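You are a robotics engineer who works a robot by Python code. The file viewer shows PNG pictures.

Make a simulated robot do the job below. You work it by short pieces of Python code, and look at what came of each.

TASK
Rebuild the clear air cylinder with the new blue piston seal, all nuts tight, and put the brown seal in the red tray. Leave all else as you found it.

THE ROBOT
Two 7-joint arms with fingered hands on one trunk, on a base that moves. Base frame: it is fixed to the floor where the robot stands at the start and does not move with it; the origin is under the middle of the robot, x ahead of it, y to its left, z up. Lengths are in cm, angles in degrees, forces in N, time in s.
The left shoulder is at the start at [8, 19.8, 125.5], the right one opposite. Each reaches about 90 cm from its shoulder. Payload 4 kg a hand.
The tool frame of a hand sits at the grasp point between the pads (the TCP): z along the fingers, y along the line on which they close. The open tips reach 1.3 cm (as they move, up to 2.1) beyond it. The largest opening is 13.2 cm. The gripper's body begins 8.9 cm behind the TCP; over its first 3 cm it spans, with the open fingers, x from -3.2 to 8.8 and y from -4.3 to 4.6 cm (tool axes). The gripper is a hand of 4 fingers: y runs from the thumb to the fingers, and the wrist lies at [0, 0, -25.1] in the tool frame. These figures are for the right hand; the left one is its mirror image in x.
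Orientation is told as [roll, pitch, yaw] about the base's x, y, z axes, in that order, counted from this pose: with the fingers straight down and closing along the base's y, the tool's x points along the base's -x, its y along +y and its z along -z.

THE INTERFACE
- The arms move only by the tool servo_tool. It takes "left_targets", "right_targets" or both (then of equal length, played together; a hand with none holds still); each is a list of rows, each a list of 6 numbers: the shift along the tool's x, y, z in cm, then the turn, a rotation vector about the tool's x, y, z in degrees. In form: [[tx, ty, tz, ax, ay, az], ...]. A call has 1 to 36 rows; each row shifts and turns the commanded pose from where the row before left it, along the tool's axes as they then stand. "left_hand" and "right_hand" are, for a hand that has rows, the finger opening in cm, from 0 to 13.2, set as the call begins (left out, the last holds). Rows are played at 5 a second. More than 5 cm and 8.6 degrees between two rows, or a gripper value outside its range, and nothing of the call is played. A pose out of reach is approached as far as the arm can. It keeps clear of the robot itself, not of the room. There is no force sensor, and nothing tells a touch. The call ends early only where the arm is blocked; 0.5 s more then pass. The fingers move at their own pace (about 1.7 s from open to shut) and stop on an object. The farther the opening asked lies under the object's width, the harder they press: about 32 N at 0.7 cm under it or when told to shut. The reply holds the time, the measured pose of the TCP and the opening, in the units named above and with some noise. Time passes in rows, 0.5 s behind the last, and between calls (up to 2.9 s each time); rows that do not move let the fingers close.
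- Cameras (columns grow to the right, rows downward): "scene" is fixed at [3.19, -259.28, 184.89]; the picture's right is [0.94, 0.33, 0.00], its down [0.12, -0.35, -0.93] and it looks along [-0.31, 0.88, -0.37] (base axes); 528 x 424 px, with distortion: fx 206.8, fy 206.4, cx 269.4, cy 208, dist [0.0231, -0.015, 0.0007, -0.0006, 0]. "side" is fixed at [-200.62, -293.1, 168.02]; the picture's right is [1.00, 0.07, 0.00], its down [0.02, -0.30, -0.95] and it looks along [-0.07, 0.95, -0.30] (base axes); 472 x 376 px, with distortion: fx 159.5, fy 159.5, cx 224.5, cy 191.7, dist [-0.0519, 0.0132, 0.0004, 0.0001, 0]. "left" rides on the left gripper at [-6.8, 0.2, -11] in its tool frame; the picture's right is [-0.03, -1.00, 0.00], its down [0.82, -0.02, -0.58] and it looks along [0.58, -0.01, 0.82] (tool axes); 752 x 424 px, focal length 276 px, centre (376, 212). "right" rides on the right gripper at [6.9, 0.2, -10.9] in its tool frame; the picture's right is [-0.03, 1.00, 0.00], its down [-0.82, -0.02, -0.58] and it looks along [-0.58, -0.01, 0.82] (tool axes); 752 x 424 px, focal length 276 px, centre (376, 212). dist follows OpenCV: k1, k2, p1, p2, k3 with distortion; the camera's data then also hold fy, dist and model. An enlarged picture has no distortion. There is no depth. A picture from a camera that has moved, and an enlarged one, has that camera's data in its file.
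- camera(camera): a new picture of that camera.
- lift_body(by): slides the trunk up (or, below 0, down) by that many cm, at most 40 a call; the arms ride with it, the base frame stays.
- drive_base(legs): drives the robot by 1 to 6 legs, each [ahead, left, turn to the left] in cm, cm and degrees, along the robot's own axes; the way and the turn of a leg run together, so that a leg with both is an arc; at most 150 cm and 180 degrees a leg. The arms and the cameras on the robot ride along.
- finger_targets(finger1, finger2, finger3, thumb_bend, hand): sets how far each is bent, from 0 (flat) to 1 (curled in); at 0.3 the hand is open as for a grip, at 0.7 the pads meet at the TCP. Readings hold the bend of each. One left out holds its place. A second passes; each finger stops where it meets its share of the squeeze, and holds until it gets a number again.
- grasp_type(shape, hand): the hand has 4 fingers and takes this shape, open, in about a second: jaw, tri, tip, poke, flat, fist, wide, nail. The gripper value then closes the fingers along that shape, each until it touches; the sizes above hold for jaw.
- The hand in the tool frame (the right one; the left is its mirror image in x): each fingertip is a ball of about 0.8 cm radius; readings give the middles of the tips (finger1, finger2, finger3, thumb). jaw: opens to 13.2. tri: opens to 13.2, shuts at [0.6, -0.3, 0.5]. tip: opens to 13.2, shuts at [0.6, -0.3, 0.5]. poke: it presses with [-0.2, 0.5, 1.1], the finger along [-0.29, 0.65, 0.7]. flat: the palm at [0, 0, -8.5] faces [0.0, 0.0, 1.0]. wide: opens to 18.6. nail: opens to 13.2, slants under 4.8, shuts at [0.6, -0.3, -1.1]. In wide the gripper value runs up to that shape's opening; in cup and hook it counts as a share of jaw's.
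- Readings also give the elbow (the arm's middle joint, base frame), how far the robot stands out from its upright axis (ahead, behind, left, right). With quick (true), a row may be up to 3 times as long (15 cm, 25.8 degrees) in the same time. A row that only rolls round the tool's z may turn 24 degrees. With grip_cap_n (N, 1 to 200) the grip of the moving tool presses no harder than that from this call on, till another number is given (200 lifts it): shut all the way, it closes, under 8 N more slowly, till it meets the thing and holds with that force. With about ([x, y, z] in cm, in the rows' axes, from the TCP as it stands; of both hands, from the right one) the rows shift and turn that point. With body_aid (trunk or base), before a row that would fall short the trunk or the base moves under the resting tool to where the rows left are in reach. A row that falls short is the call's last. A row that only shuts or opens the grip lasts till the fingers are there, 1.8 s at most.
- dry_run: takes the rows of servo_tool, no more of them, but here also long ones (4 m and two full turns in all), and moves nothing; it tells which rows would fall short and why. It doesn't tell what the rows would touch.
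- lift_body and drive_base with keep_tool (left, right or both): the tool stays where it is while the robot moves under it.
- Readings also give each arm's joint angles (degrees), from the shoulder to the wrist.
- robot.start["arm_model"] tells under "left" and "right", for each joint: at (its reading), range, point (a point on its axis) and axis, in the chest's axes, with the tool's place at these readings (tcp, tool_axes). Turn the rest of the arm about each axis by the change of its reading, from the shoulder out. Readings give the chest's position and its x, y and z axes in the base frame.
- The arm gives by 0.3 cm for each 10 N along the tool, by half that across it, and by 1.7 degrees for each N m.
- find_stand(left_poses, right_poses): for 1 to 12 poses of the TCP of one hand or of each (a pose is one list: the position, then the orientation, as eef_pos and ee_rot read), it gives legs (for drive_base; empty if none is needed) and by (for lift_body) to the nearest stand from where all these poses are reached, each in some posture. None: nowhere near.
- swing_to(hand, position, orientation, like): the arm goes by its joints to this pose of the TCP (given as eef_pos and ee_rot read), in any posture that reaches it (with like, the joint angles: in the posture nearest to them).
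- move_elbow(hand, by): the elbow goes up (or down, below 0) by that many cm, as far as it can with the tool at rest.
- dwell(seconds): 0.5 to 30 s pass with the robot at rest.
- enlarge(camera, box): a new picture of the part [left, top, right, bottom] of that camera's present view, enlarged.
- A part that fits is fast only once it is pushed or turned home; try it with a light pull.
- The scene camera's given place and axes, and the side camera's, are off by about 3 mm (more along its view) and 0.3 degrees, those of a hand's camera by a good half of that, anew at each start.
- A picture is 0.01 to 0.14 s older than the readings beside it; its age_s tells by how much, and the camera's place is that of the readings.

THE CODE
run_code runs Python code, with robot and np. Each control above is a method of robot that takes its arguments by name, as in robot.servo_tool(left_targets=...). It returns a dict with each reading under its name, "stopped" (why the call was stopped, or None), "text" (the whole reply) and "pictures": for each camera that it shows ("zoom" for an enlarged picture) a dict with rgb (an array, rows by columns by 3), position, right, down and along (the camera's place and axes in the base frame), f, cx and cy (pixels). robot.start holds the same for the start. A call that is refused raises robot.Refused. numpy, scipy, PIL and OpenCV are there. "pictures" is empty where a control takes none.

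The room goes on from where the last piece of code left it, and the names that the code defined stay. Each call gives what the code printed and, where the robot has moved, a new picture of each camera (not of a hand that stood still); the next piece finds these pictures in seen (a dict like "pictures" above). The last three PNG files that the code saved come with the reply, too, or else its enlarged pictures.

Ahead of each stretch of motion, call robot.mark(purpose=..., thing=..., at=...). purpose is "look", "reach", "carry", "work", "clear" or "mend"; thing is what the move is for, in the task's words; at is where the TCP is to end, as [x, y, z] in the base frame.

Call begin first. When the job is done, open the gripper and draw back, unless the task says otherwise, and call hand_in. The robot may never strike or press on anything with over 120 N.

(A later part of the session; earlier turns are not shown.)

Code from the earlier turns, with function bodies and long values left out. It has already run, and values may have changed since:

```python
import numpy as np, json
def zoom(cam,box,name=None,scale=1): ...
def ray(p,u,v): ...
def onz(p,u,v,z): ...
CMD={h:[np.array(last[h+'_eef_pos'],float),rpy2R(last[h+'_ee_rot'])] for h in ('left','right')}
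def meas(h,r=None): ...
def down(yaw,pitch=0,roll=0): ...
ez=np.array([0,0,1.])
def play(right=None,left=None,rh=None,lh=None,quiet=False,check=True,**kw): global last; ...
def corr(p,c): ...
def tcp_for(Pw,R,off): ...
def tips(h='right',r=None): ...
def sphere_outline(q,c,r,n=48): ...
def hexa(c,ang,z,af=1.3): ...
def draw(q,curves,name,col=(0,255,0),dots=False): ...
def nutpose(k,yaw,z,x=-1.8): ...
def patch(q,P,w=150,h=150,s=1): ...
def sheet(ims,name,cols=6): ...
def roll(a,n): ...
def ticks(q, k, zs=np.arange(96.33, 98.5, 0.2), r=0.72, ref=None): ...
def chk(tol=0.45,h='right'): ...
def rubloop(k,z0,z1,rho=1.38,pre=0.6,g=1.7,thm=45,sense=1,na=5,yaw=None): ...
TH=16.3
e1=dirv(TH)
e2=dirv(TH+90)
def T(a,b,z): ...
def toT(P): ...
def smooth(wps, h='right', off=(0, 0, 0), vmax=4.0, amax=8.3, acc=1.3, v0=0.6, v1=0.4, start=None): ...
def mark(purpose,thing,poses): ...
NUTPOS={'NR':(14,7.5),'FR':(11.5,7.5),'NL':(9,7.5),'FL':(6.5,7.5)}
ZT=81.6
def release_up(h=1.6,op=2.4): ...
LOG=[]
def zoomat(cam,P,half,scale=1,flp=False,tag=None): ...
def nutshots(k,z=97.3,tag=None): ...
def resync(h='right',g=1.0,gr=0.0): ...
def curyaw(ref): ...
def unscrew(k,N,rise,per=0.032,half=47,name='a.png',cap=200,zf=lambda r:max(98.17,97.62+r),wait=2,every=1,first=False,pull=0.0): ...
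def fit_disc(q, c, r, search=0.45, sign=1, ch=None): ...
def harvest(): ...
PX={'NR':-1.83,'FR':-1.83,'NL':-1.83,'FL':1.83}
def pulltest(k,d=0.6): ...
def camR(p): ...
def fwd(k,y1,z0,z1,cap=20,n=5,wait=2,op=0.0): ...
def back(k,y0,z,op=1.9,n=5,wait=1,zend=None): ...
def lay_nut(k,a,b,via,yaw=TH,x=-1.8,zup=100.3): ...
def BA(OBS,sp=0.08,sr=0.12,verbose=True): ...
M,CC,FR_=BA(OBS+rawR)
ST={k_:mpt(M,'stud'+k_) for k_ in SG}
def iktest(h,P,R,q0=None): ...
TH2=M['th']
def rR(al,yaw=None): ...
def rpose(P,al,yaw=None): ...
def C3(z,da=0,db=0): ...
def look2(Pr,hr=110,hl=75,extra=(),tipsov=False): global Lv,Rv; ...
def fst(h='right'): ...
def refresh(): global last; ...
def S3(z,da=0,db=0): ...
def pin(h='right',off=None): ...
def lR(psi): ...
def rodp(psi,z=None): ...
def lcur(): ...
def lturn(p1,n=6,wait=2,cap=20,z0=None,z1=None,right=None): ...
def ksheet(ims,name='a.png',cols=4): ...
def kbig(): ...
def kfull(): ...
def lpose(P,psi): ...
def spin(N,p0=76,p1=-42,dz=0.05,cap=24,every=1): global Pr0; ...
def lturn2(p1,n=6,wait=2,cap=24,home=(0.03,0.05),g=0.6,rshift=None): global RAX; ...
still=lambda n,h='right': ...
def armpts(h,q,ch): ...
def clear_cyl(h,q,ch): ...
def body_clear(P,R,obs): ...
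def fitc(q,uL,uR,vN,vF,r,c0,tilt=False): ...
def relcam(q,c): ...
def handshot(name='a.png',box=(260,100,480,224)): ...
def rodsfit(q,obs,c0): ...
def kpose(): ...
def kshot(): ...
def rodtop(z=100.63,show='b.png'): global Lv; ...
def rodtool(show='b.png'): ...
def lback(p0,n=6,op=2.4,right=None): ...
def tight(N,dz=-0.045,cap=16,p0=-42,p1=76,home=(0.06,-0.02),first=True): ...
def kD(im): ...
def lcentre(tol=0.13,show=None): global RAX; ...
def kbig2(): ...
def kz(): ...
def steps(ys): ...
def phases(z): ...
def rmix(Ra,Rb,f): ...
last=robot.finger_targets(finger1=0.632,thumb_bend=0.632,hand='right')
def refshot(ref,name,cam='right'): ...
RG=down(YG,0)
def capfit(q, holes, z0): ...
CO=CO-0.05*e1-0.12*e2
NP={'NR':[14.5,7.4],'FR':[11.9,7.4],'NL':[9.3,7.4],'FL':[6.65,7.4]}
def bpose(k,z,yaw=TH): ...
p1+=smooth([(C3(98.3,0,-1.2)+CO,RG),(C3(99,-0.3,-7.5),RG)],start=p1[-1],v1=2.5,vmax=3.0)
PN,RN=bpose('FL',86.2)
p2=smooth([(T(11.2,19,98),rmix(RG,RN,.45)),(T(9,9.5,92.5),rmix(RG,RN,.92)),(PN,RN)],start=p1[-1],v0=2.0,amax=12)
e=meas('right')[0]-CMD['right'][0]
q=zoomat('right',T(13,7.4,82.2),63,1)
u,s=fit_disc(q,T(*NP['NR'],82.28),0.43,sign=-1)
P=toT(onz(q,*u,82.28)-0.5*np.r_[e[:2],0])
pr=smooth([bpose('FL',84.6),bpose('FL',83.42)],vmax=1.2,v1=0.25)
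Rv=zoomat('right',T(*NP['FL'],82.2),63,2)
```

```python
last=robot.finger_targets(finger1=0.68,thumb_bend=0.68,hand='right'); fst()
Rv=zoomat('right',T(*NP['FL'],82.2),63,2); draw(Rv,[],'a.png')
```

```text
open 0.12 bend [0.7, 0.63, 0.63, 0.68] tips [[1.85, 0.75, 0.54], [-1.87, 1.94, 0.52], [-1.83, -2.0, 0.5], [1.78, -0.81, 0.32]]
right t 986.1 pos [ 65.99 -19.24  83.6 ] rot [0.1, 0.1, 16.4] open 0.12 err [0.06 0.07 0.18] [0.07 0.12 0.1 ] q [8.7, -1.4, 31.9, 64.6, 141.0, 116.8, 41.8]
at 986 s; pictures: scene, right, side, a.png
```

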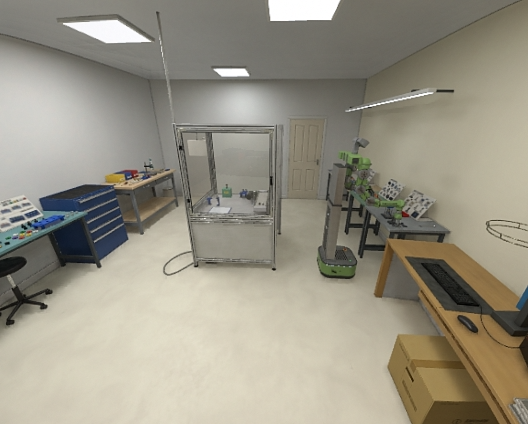

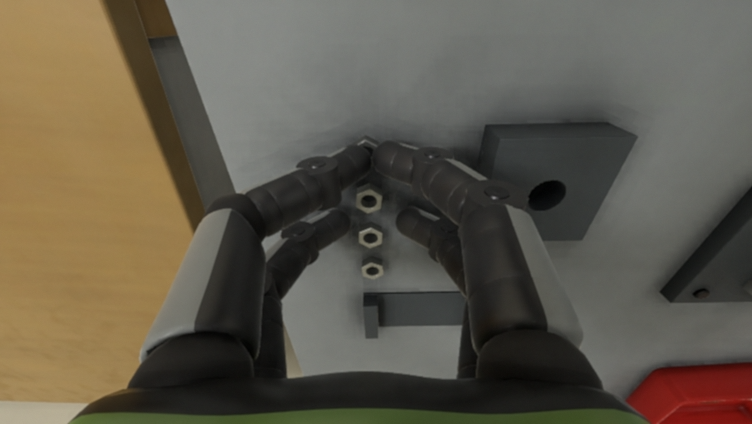

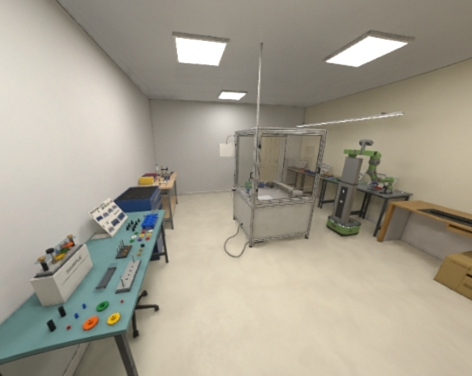

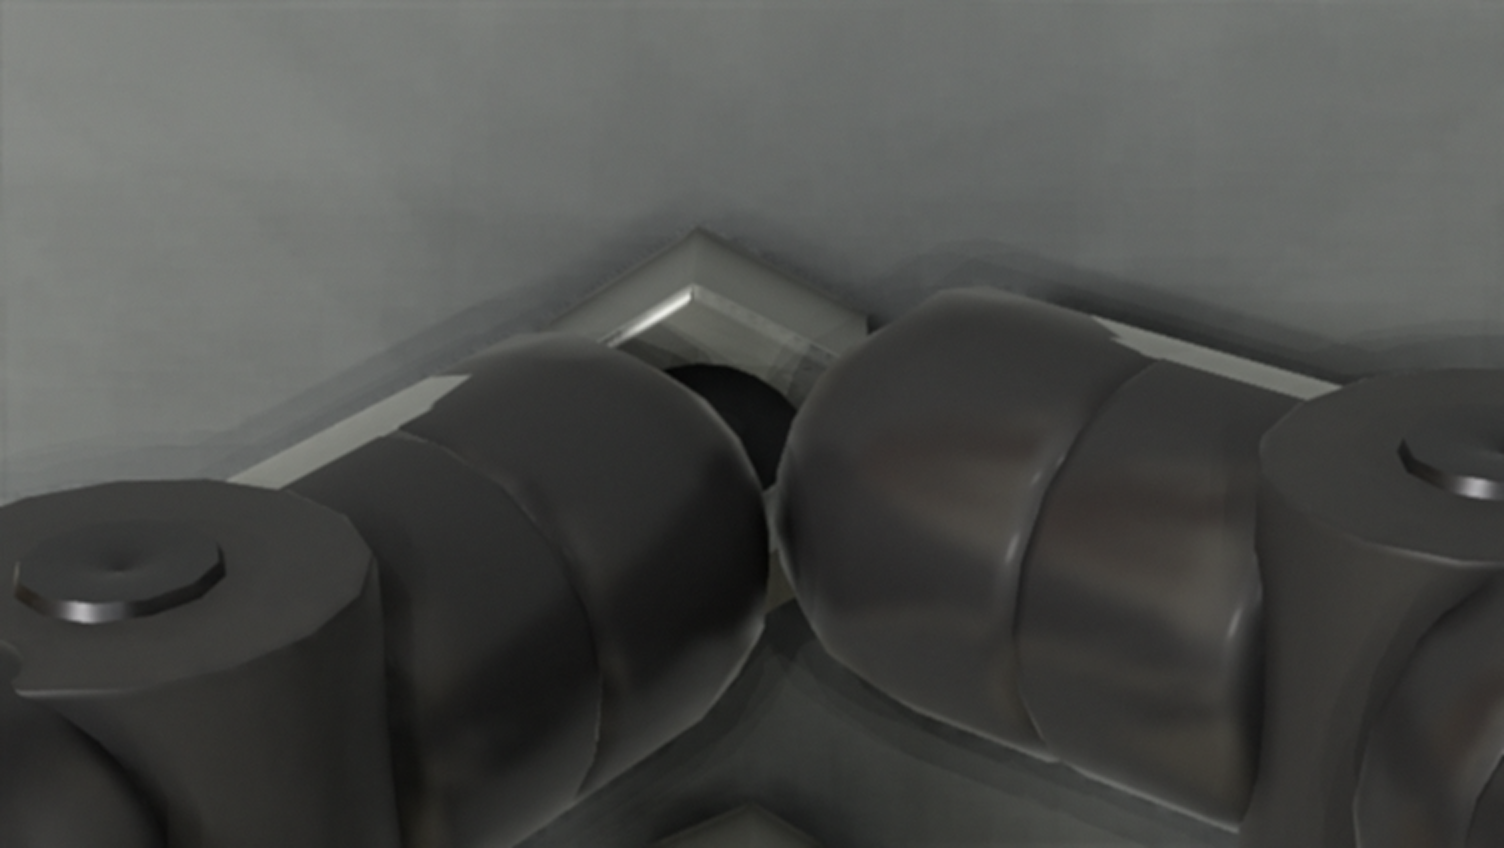

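```python
P,R=CMD['right']
robot.mark(purpose='mend',thing='nut',at=[round(float(v),2) for v in P+ez*1.2])
play(right=[(P+ez*0.5,R),(P+ez*1.2,R)],check=False,quiet=True); fst()
Rv=zoomat('right',T(*NP['FL'],82.6),63,2); draw(Rv,[hexa(T(*NP['FL'],0),TH,82.28)],'a.png')
```

```text
open 0.78 bend [0.68, 0.63, 0.63, 0.68] tips [[1.83, 1.0, 0.44], [-1.87, 1.94, 0.52], [-1.83, -2.0, 0.5], [1.9, -1.2, 0.51]]
right t 987.6 pos [ 65.94 -19.26  84.48] rot [0.0, 0.0, 16.6] open 0.78 err [ 0.01  0.05 -0.14] [0.  0.  0.3] q [8.5, -2.3, 33.4, 65.5, 139.7, 119.0, 40.7]
at 988 s; pictures: scene, right, side, a.png
```

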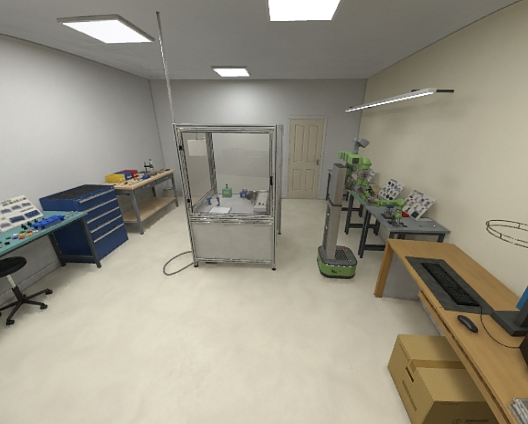

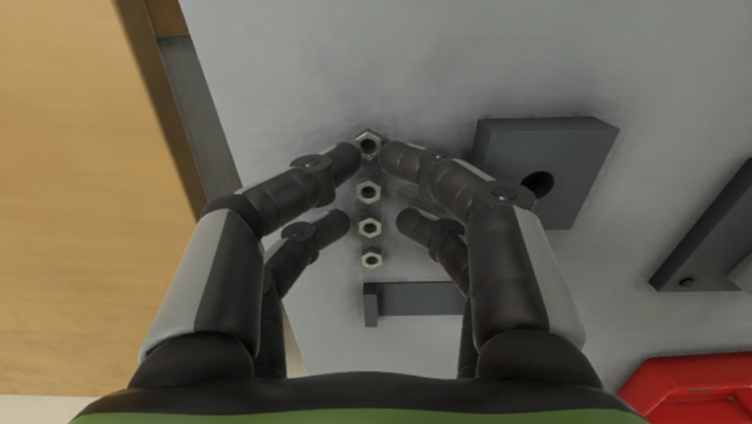

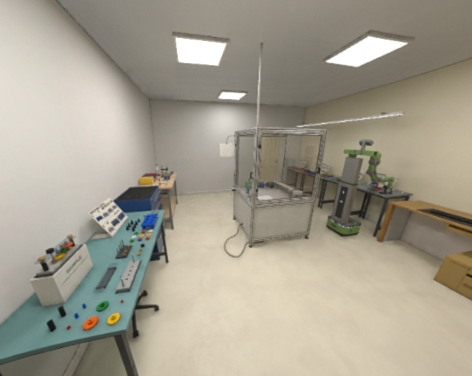

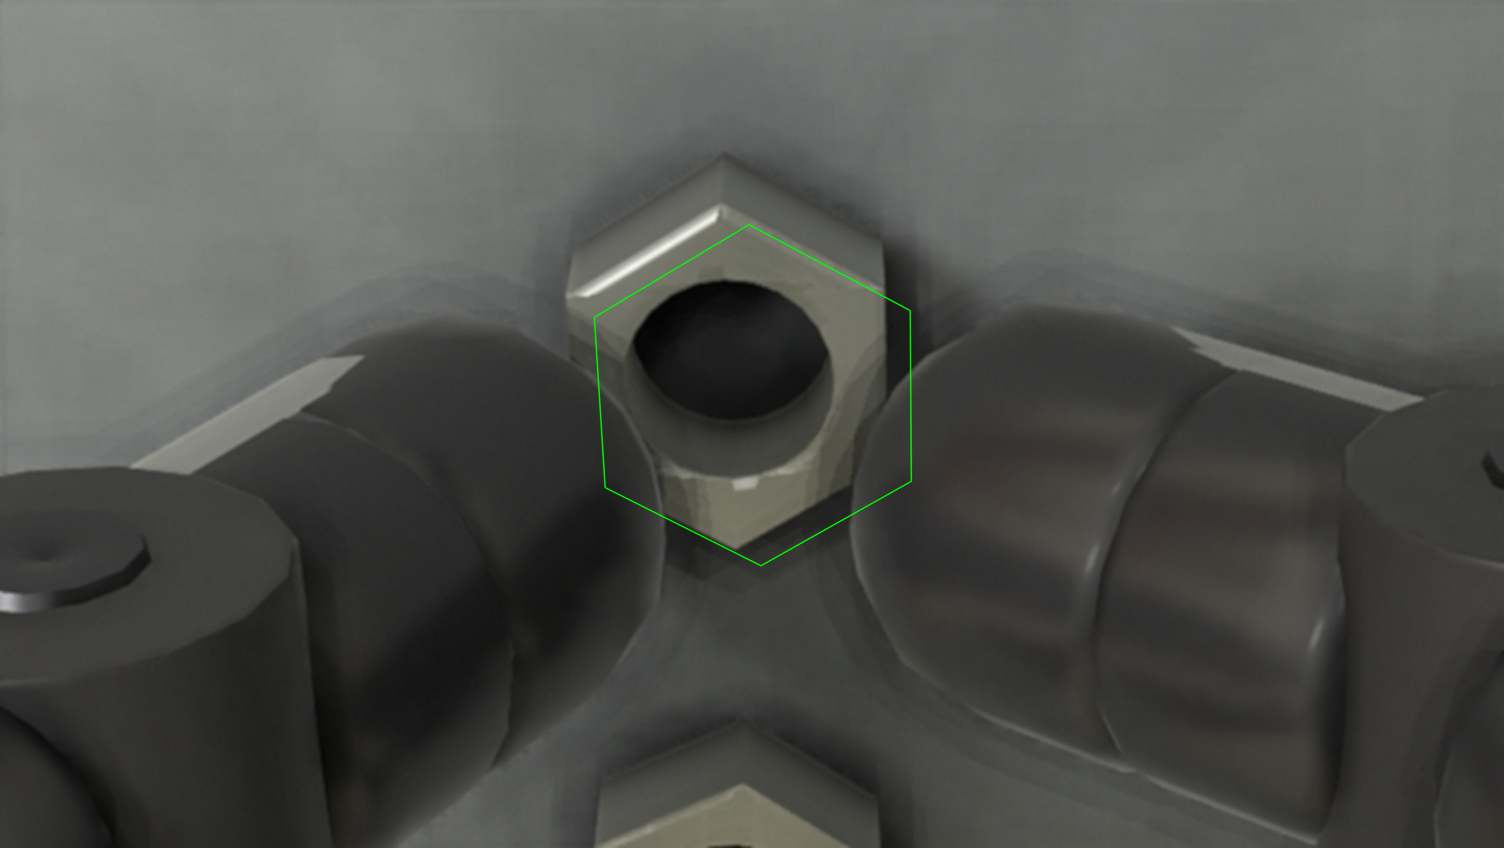

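```python
P,R=CMD['right']
robot.mark(purpose='mend',thing='nut',at=[round(float(v),2) for v in P+ez*2.6])
play(right=[(P+ez*1.2,R),(P+ez*2.6,R)],check=False,quiet=True)
last=robot.grasp_type(shape='nail',hand='right'); fst()
play(right=still(1),rh=2.3,check=False,quiet=True); fst()
print(last['text'][:1500])
```

```text
open 12.64 bend [0.31, 0.31, 0.31, 0.32] tips [[1.82, 7.22, 0.54], [-1.79, 7.27, 0.59], [-1.9, -7.32, 0.57], [1.85, -7.38, 0.64]]
right t 989.4 pos [ 66.03 -19.17  87.2 ] rot [0.1, 0.0, 16.6] open 12.64 err [ 0.1   0.14 -0.02] [0.1  0.03 0.3 ] q [8.6, -3.7, 37.3, 66.8, 136.3, 124.9, 37.2]
open 2.15 bend [0.7, 0.7, 0.7, 0.53] tips [[1.72, 1.67, -1.13], [-1.78, 1.7, -1.25], [-1.82, -1.66, -1.08], [1.88, -1.97, -1.05]]
right t 992.0 pos [ 66.02 -19.17  87.2 ] rot [0.1, 0.0, 16.6] open 2.15 err [ 0.09  0.14 -0.02] [0.1  0.03 0.3 ] q [8.6, -3.7, 37.3, 66.8, 136.3, 124.9, 37.2]
t: 992.0
left_eef_pos: [43.57, 29.17, 99.15]
left_ee_rot: [0.1, 39.9, 131.1]
left_opening: 3.03
left_shape: jaw
left_bend: [0.61, 0.61, 0.61, 0.61]
left_fingertips: [[-1.81, 2.35, 0.52], [1.8, 2.25, 0.46], [1.85, -2.3, 0.48], [-1.86, -2.31, 0.54]]
left_joint angles: [39.2, -31.8, 67.4, 70.8, 164.0, 145.3, -58.0]
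left_elbow: [15.46, 16.54, 113.16]
right_eef_pos: [66.02, -19.17, 87.2]
right_ee_rot: [0.1, 0.0, 16.6]
right_opening: 2.15
right_shape: nail
right_bend: [0.7, 0.7, 0.7, 0.53]
right_fingertips: [[1.72, 1.67, -1.13], [-1.78, 1.7, -1.25], [-1.82, -1.66, -1.08], [1.88, -1.97, -1.05]]
right_joint angles: [8.6, -3.7, 37.3, 66.8, 136.3, 124.9, 37.2]
right_elbow: [35.21, -23.4, 110.18]
right joints allow a turn about the tool's z of: [140.0, -220.0]
trunk travel left (down, up): [-79.8, 4.2]
robot x, y, heading: [11.17, -7.94, 15.9]
stands out: [55.7, 27.5, 47.5, 33.0]
chest position: [11.36, -7.96, 139.09]
chest axes: [[0.9612, 0.276, -0.0017], [-0.276, 0.9612, -0.0002], [0.0015, 0.0006, 1.0]]
at 992 s; pictures: scene, right, side
```

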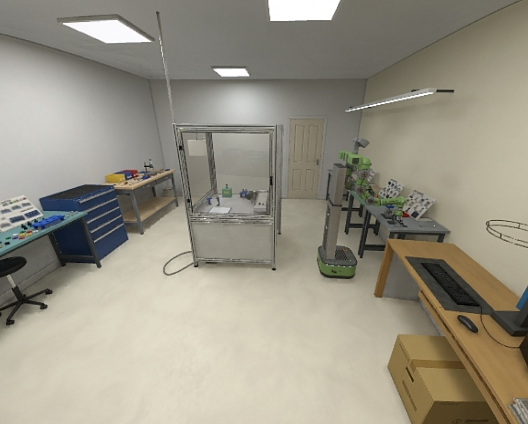

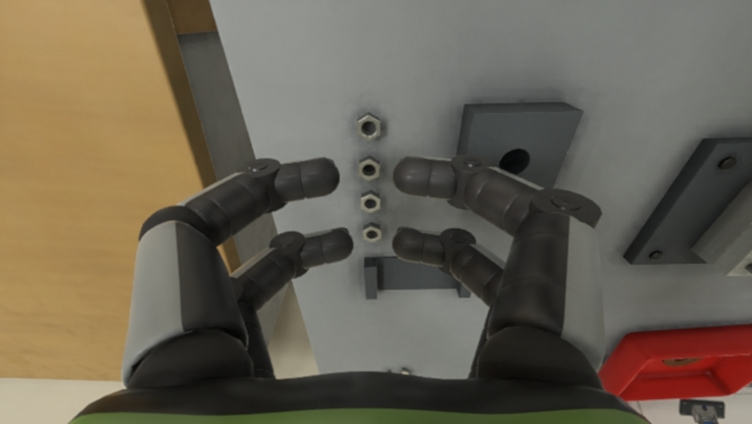

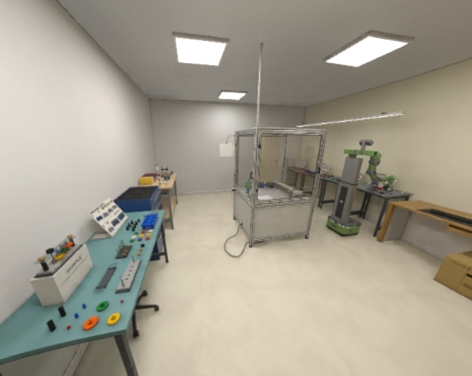

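```python
P,R=meas('right')
z=corr(zoom('right',[120,90,630,378],None,2),CC['right']); draw(z,[],'a.png')
Lv=zoomat('left',P-ez*1.0,63,2,True); 
draw(Lv,[sphere_outline(Lv,t,.8) for t in tips()],'b.png')
print(toT(np.array(Lv['position'])))
```

```text
[ -4.61  71.66 103.05]
at 992 s; pictures: a.png, b.png
```

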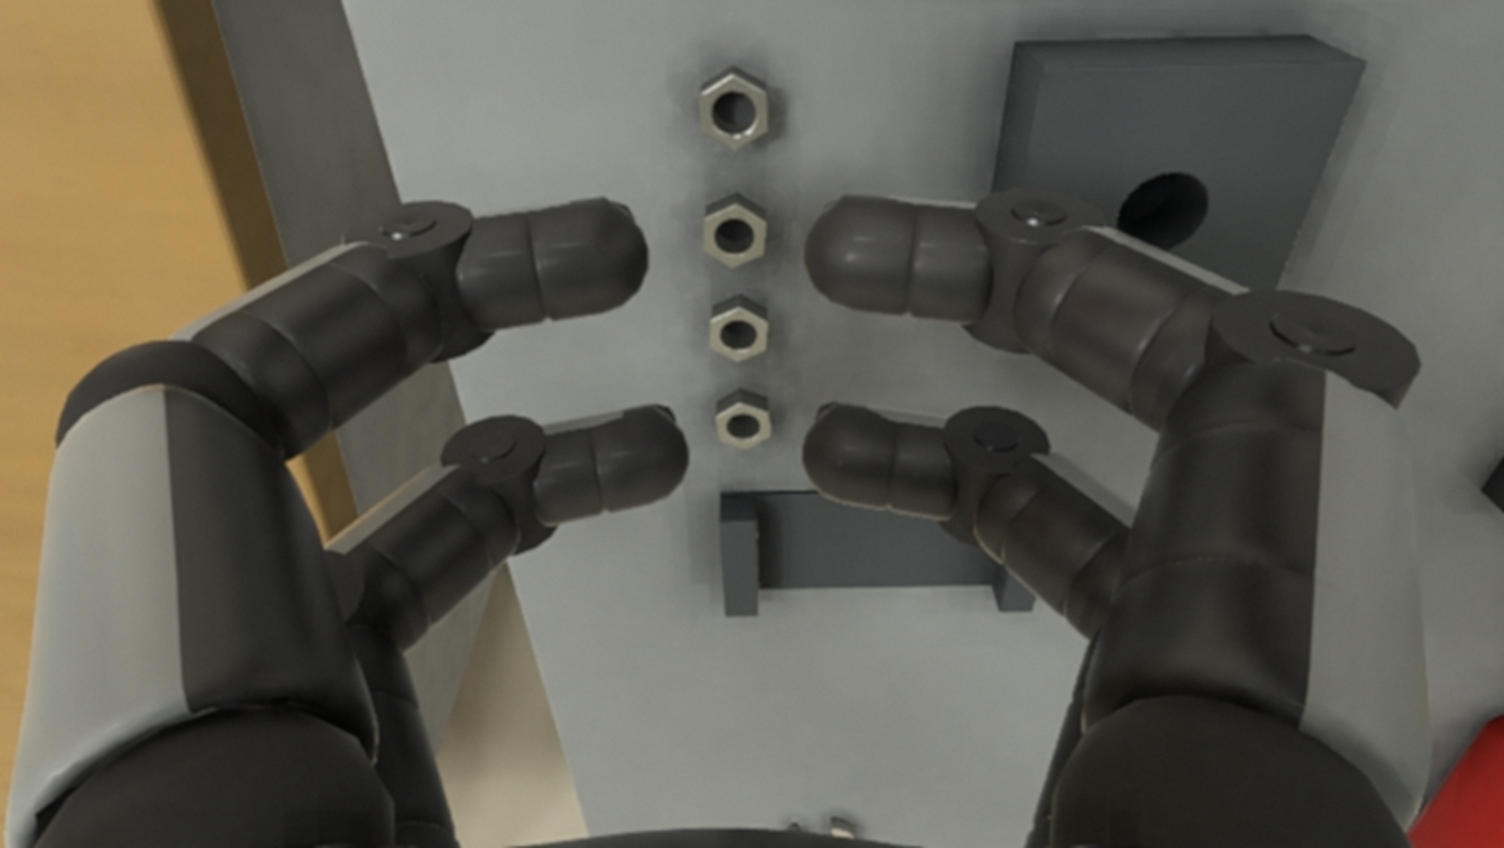

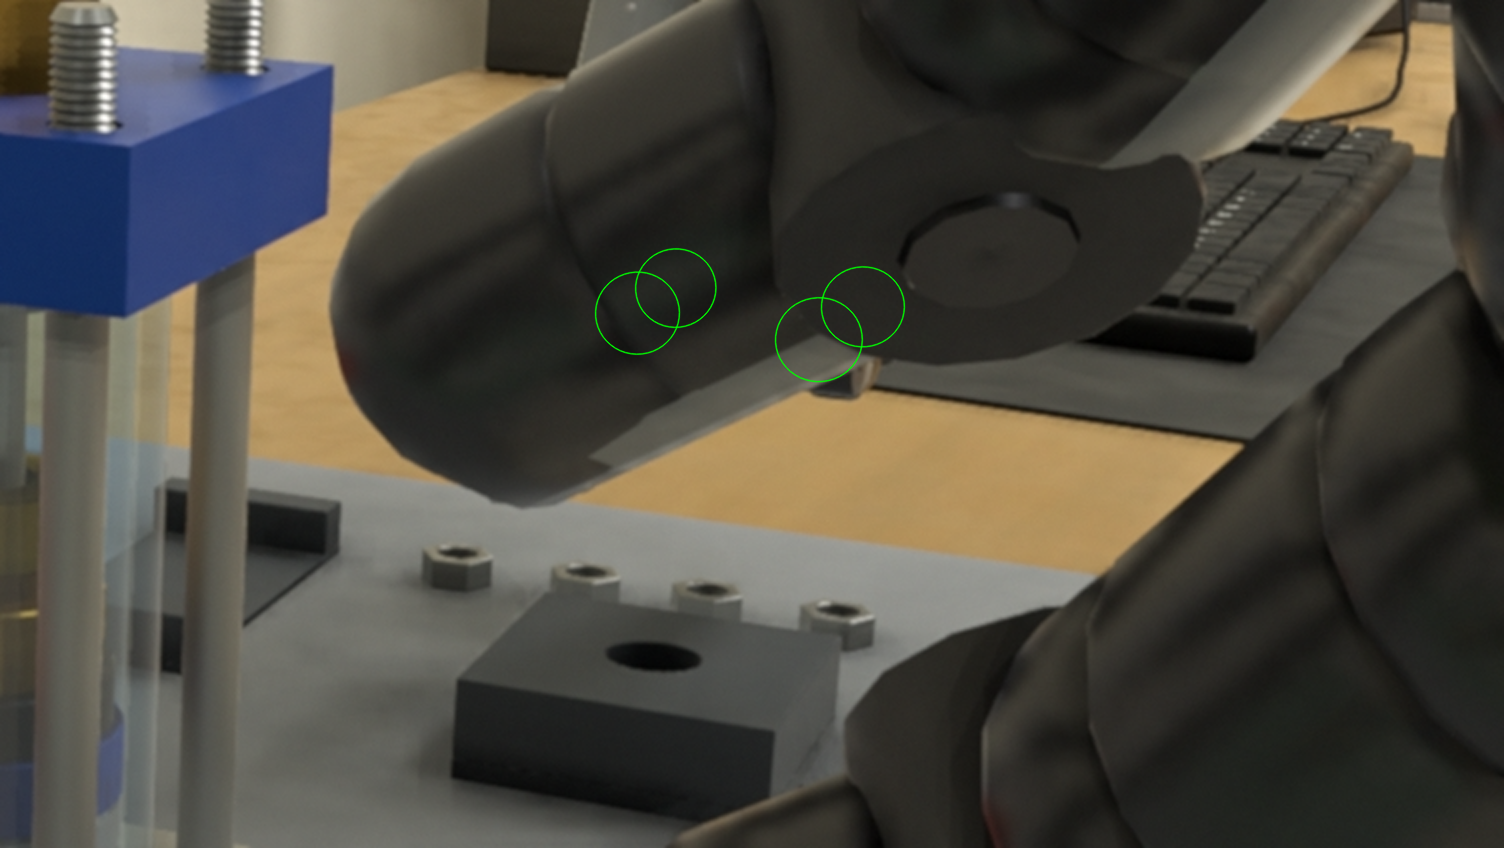

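```python
def onx(q,u,v,x):
    o,d=ray(q,u,v); ot=R.T@(o-P); dt=R.T@d; return ot+dt*(x-ot[0])/dt[0]
for nm,(u,v),x in [('f1 dist',(1039,210),2.75),('f1 mid',(1313,331),2.9),('f2 dist',(996,437),-0.85),('th dist',(410,226),2.75),('f3 dist',(491,446),-0.85),('f1 ball',(862,255),1.8),('th ball',(592,257),1.85),('f2 ball',(851,455),-1.8),('f3 ball',(641,456),-1.8),('f2 nail',(826,404),-1.3),('f3 nail',(662,406),-1.3),('th nail',(625,205),2.35)]:
    print(nm,onx(z,u,v,x).round(2))
for u,v in [(1016,42),(1308,36)]: print('block foot',toT(onz(z,u,v,81.68)).round(2))
for zz in (83.3,83.7,84.1): print(zz,[toT(onz(z,u,v,zz)).round(2) for u,v in [(1046,71),(1365,63)]])
print('cradle',[toT(onz(z,u,v,zz)).round(2) for u,v,zz in [(722,493,81.7),(722,520,82.6),(726,615,82.6)]])
print('edge',toT(onz(z,345,0,81.68)).round(2),toT(onz(z,585,835,81.68)).round(2))
print('nut',toT(onz(z,734,111,82.28)).round(2),toT(onz(z,735,236,82.28)).round(2),toT(onz(z,739,335,82.28)).round(2),toT(onz(z,743,427,82.28)).round(2), toT(P)-toT(CMD['right'][0]))
```

```text
f1 dist [ 2.75  3.82 -1.24]
f1 mid [ 2.9   5.51 -4.34]
f2 dist [-0.85  3.73 -1.48]
th dist [ 2.75 -4.26 -1.23]
f3 dist [-0.85 -3.93 -1.43]
f1 ball [ 1.8   1.69 -0.55]
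th ball [ 1.85 -2.15 -0.5 ]
f2 ball [-1.8   1.66 -0.76]
f3 ball [-1.8  -1.83 -0.67]
f2 nail [-1.3   1.29 -0.02]
f3 nail [-1.3  -1.5   0.02]
th nail [ 2.35 -1.7   0.13]
block foot [ 5.43 12.99 81.68]
block foot [ 5.45 18.58 81.68]
83.3 [array([ 5.52, 13.1 , 83.3 ]), array([ 5.52, 18.71, 83.3 ])]
83.7 [array([ 5.41, 12.97, 83.7 ]), array([ 5.4 , 18.42, 83.7 ])]
84.1 [array([ 5.29, 12.83, 84.1 ]), array([ 5.29, 18.13, 84.1 ])]
cradle [array([17.33,  6.76, 81.7 ]), array([17.45,  6.78, 82.6 ]), array([21.49,  6.71, 82.6 ])]
edge [ 4.38  0.3  81.68] [37.13  0.07 81.68]
nut [ 6.44  7.52 82.28] [ 9.14  7.44 82.28] [11.68  7.43 82.28] [14.46  7.44 82.28] [ 0.13  0.11 -0.02]
at 992 s; pictures: none, as the robot has not moved
```

```python
NP['FL']=[6.45,7.5]; NP['NL']=[9.17,7.44]; NP['FR']=[11.7,7.44]; NP['NR']=[14.46,7.46]
NO={'FL':[1.8,-0.17,0],'NL':[-1.8,-0.03,0],'FR':[-1.8,-0.03,0],'NR':[-1.8,-0.03,0]}
def bpose(k,z,yaw=TH): R=down(yaw); return tcp_for(T(*NP[k],z),R,NO[k]),R
YB=TH-60
pr=smooth([(T(*NP['FL'],85),down(YB+6)),(T(*NP['FL'],83.0),down(YB))],off=NO['FL'],amax=12)
robot.mark(purpose='reach',thing='nut',at=[round(float(v),2) for v in bpose('FL',81.9,YB)[0]])
play(right=pr,quick=True); fst()
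Rv=zoomat('right',T(*NP['FL'],82.4),90,2); draw(Rv,[hexa(T(*NP[k],0),TH,82.28) for k in NP],'a.png')
```

```text
right t 994.1 pos [ 65.35 -21.14  83.  ] rot [-0.2, 0.2, -43.6] open 2.17 err [-0.15 -0.03  0.  ] [-0.01  0.28  0.1 ] q [10.9, 0.4, 24.9, 70.4, 140.3, 118.0, 98.8]
open 2.17 bend [0.69, 0.69, 0.69, 0.53] tips [[1.75, 1.9, -1.16], [-1.8, 1.87, -1.15], [-1.77, -1.86, -1.16], [1.88, -1.97, -1.05]]
right t 994.1 pos [ 65.35 -21.14  83.  ] rot [-0.2, 0.2, -43.6] open 2.17 err [-0.15 -0.03  0.  ] [-0.01  0.28  0.1 ] q [10.9, 0.4, 24.9, 70.4, 140.3, 118.0, 98.8]
at 994 s; pictures: scene, right, side, a.png
```

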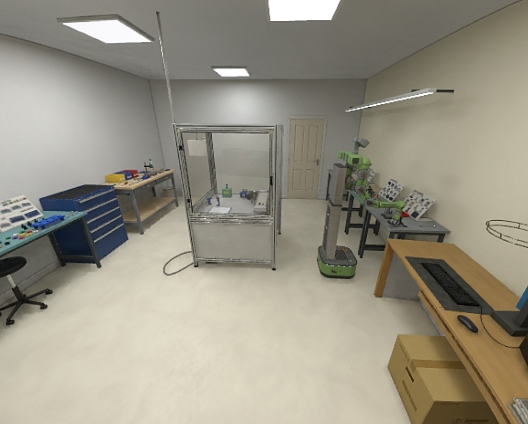

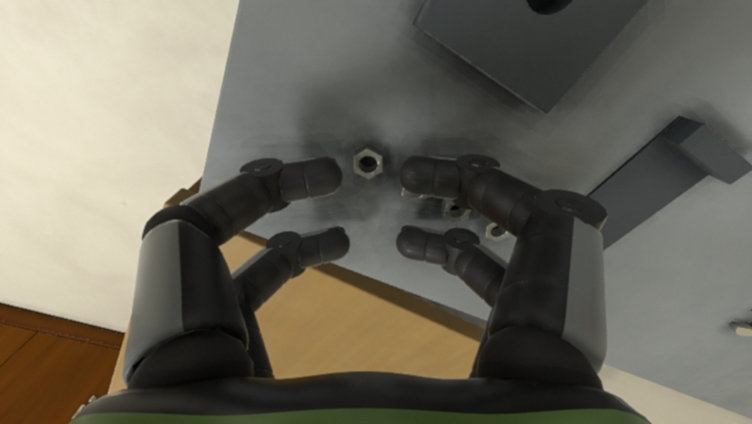

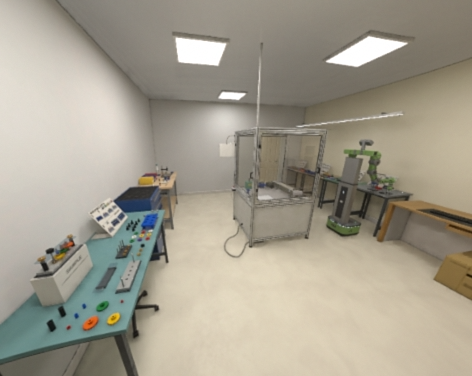

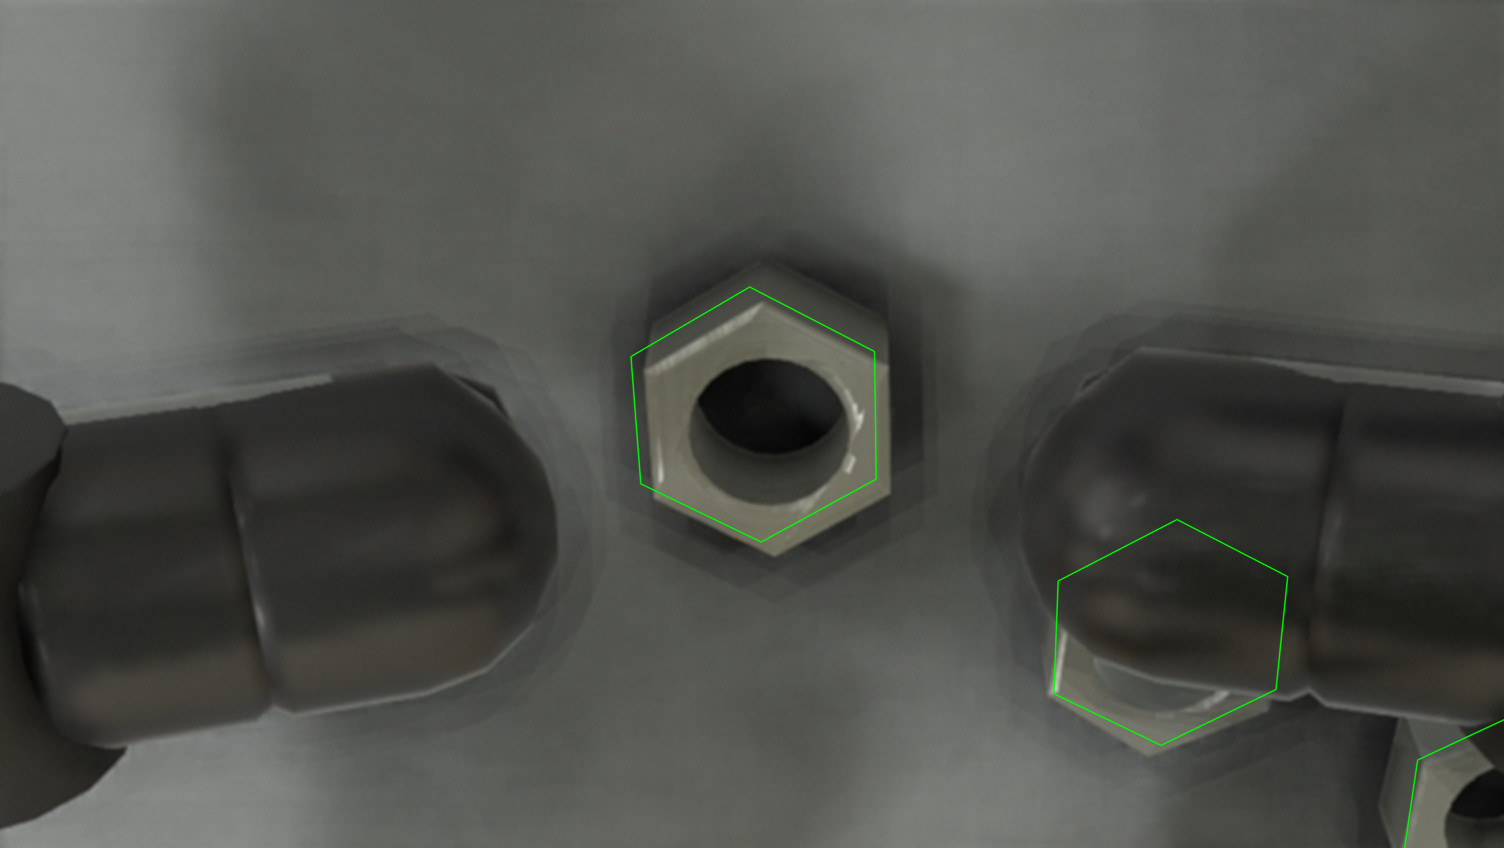

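```python
P,R=meas('right')
t=R.T@(onz(Rv,769.5,432,82.28)-P); print('nut in tool',t.round(2))
print(onx(Rv,392,535,1.85).round(2),onx(Rv,1188,520,1.78).round(2))
dl=np.r_[t[:2]-np.array([1.8,-0.08]),0]; print(dl)
Pc=CMD['right'][0]+R@dl; Rc=CMD['right'][1]
play(right=[(np.r_[Pc[:2],zz],Rc) for zz in (82.5,82.15,82.0)],check=False,quiet=True); fst()
Rv=zoomat('right',T(*NP['FL'],82.4),90,2); draw(Rv,[],'a.png')
Lv=zoomat('left',T(*NP['FL'],82.4),63,2,True); draw(Lv,[],'b.png')
```

```text
nut in tool [1.62 0.04 0.73]
[ 1.85 -1.76 -0.8 ] [ 1.78  2.12 -0.7 ]
[-0.18  0.12  0.  ]
open 2.17 bend [0.69, 0.69, 0.69, 0.53] tips [[1.75, 1.9, -1.16], [-1.8, 1.87, -1.15], [-1.77, -1.86, -1.16], [1.88, -1.97, -1.05]]
right t 995.2 pos [ 65.57 -21.04  82.04] rot [-0.1, 0.2, -43.9] open 2.17 err [-0.14  0.11  0.04] [ 0.07  0.21 -0.2 ] q [11.1, 1.5, 23.3, 69.3, 141.7, 115.6, 100.4]
at 995 s; pictures: scene, right, side, a.png, b.png
```

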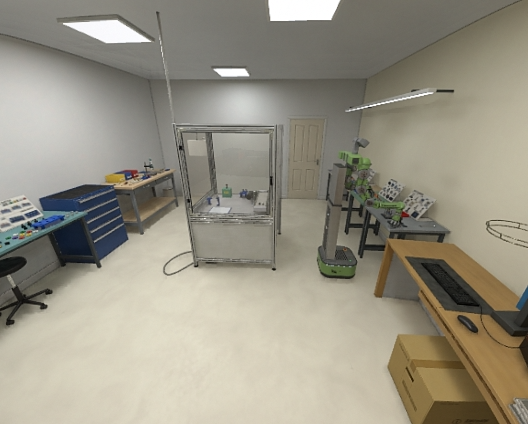

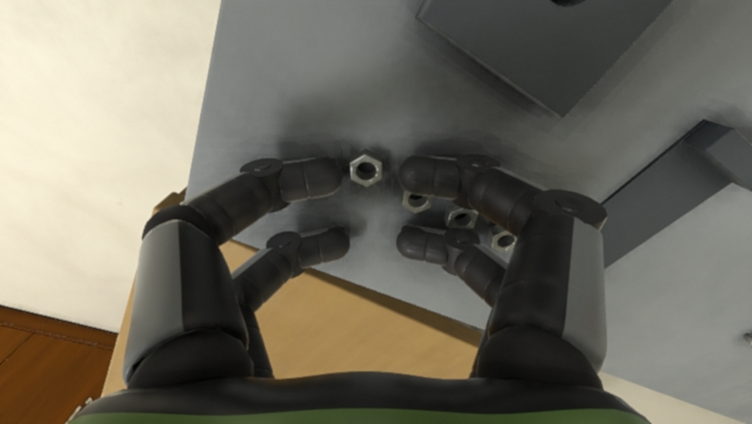

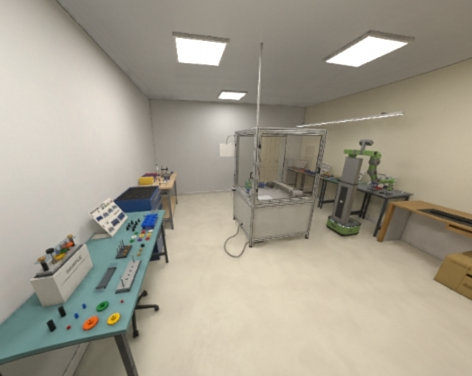

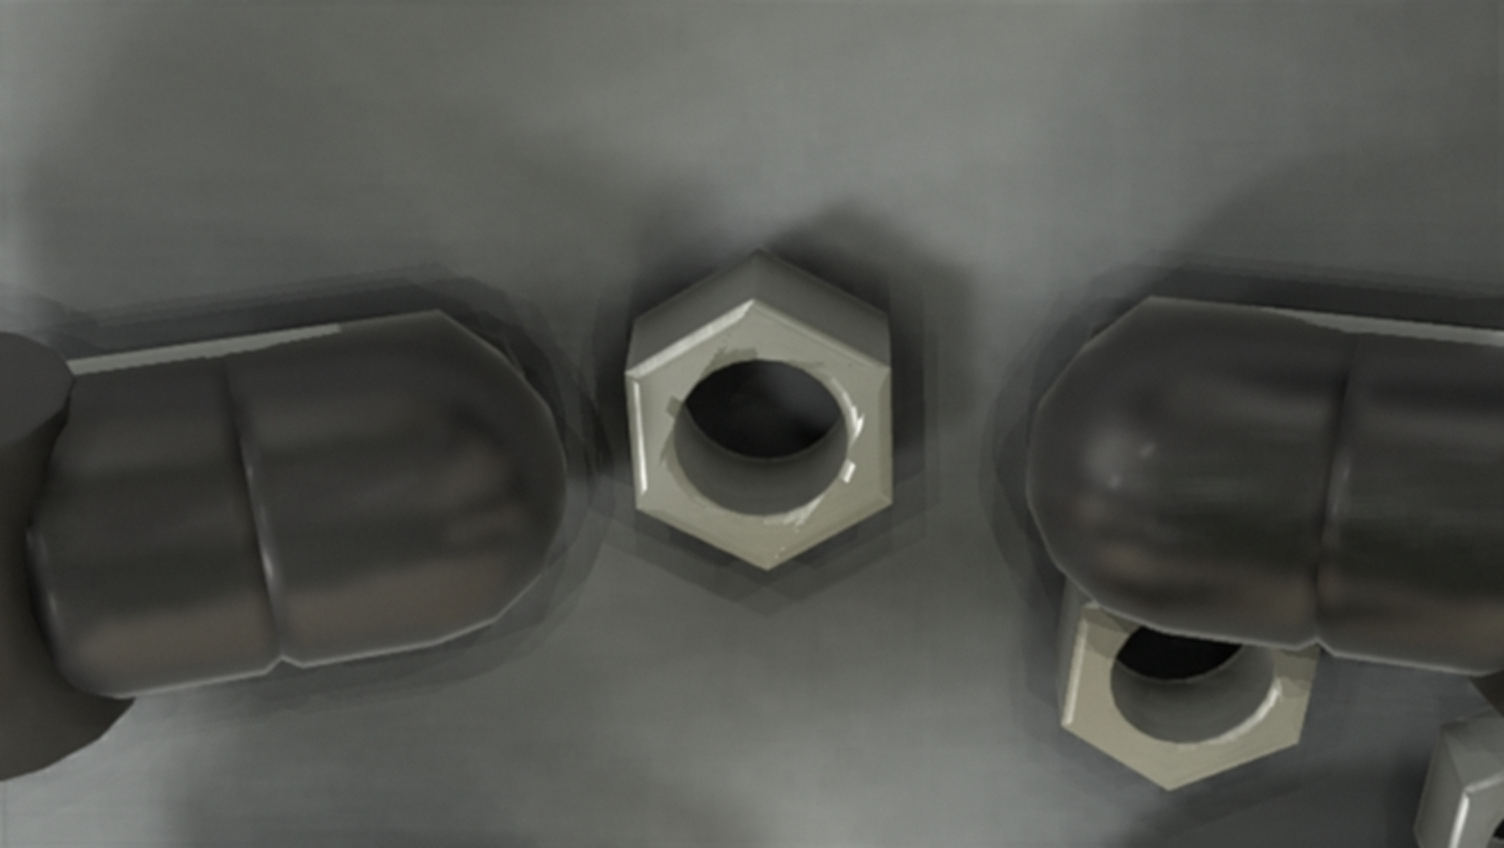

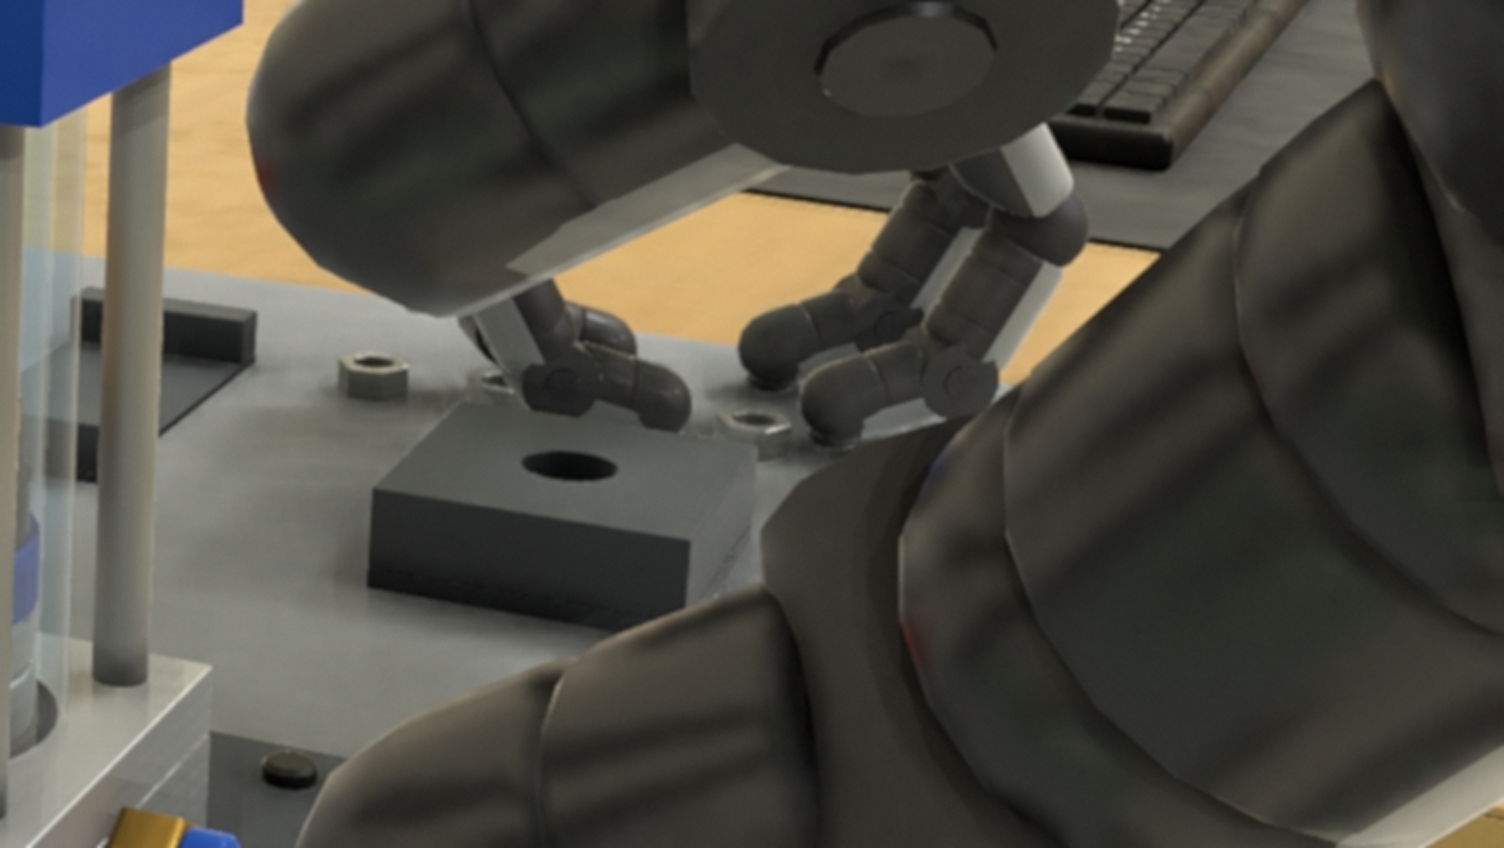

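```python
Pc=CMD['right'][0]-R[:,1]*0.15
play(right=[(np.r_[Pc[:2],zz],Rc) for zz in (81.85,81.72)],check=False,quiet=True); fst()
play(right=still(1),rh=0.0,grip_cap_n=5,check=False,quiet=True); fst()
Rv=zoomat('right',T(*NP['FL'],82.4),90,2); draw(Rv,[],'a.png')
Lv=zoomat('left',T(*NP['FL'],82.4),63,2,True); draw(Lv,[],'b.png')
```

```text
open 2.17 bend [0.69, 0.69, 0.69, 0.53] tips [[1.75, 1.9, -1.16], [-1.8, 1.87, -1.15], [-1.77, -1.86, -1.16], [1.88, -1.97, -1.05]]
right t 995.8 pos [ 65.6  -21.11  81.65] rot [-0.1, 0.2, -43.9] open 2.17 err [-0.01  0.15 -0.07] [ 0.07  0.21 -0.2 ] q [11.2, 1.5, 23.0, 69.2, 141.9, 115.0, 100.6]
open 1.04 bend [0.72, 0.73, 0.73, 0.58] tips [[1.77, 1.37, -1.11], [-1.78, 1.25, -1.15], [-1.81, -1.19, -1.06], [1.95, -1.37, -1.15]]
right t 996.5 pos [ 65.6  -21.11  81.66] rot [-0.1, 0.2, -43.9] open 1.04 err [-0.01  0.15 -0.06] [ 0.07  0.21 -0.2 ] q [11.2, 1.5, 23.1, 69.2, 141.9, 115.1, 100.5]
at 997 s; pictures: scene, right, side, a.png, b.png
```

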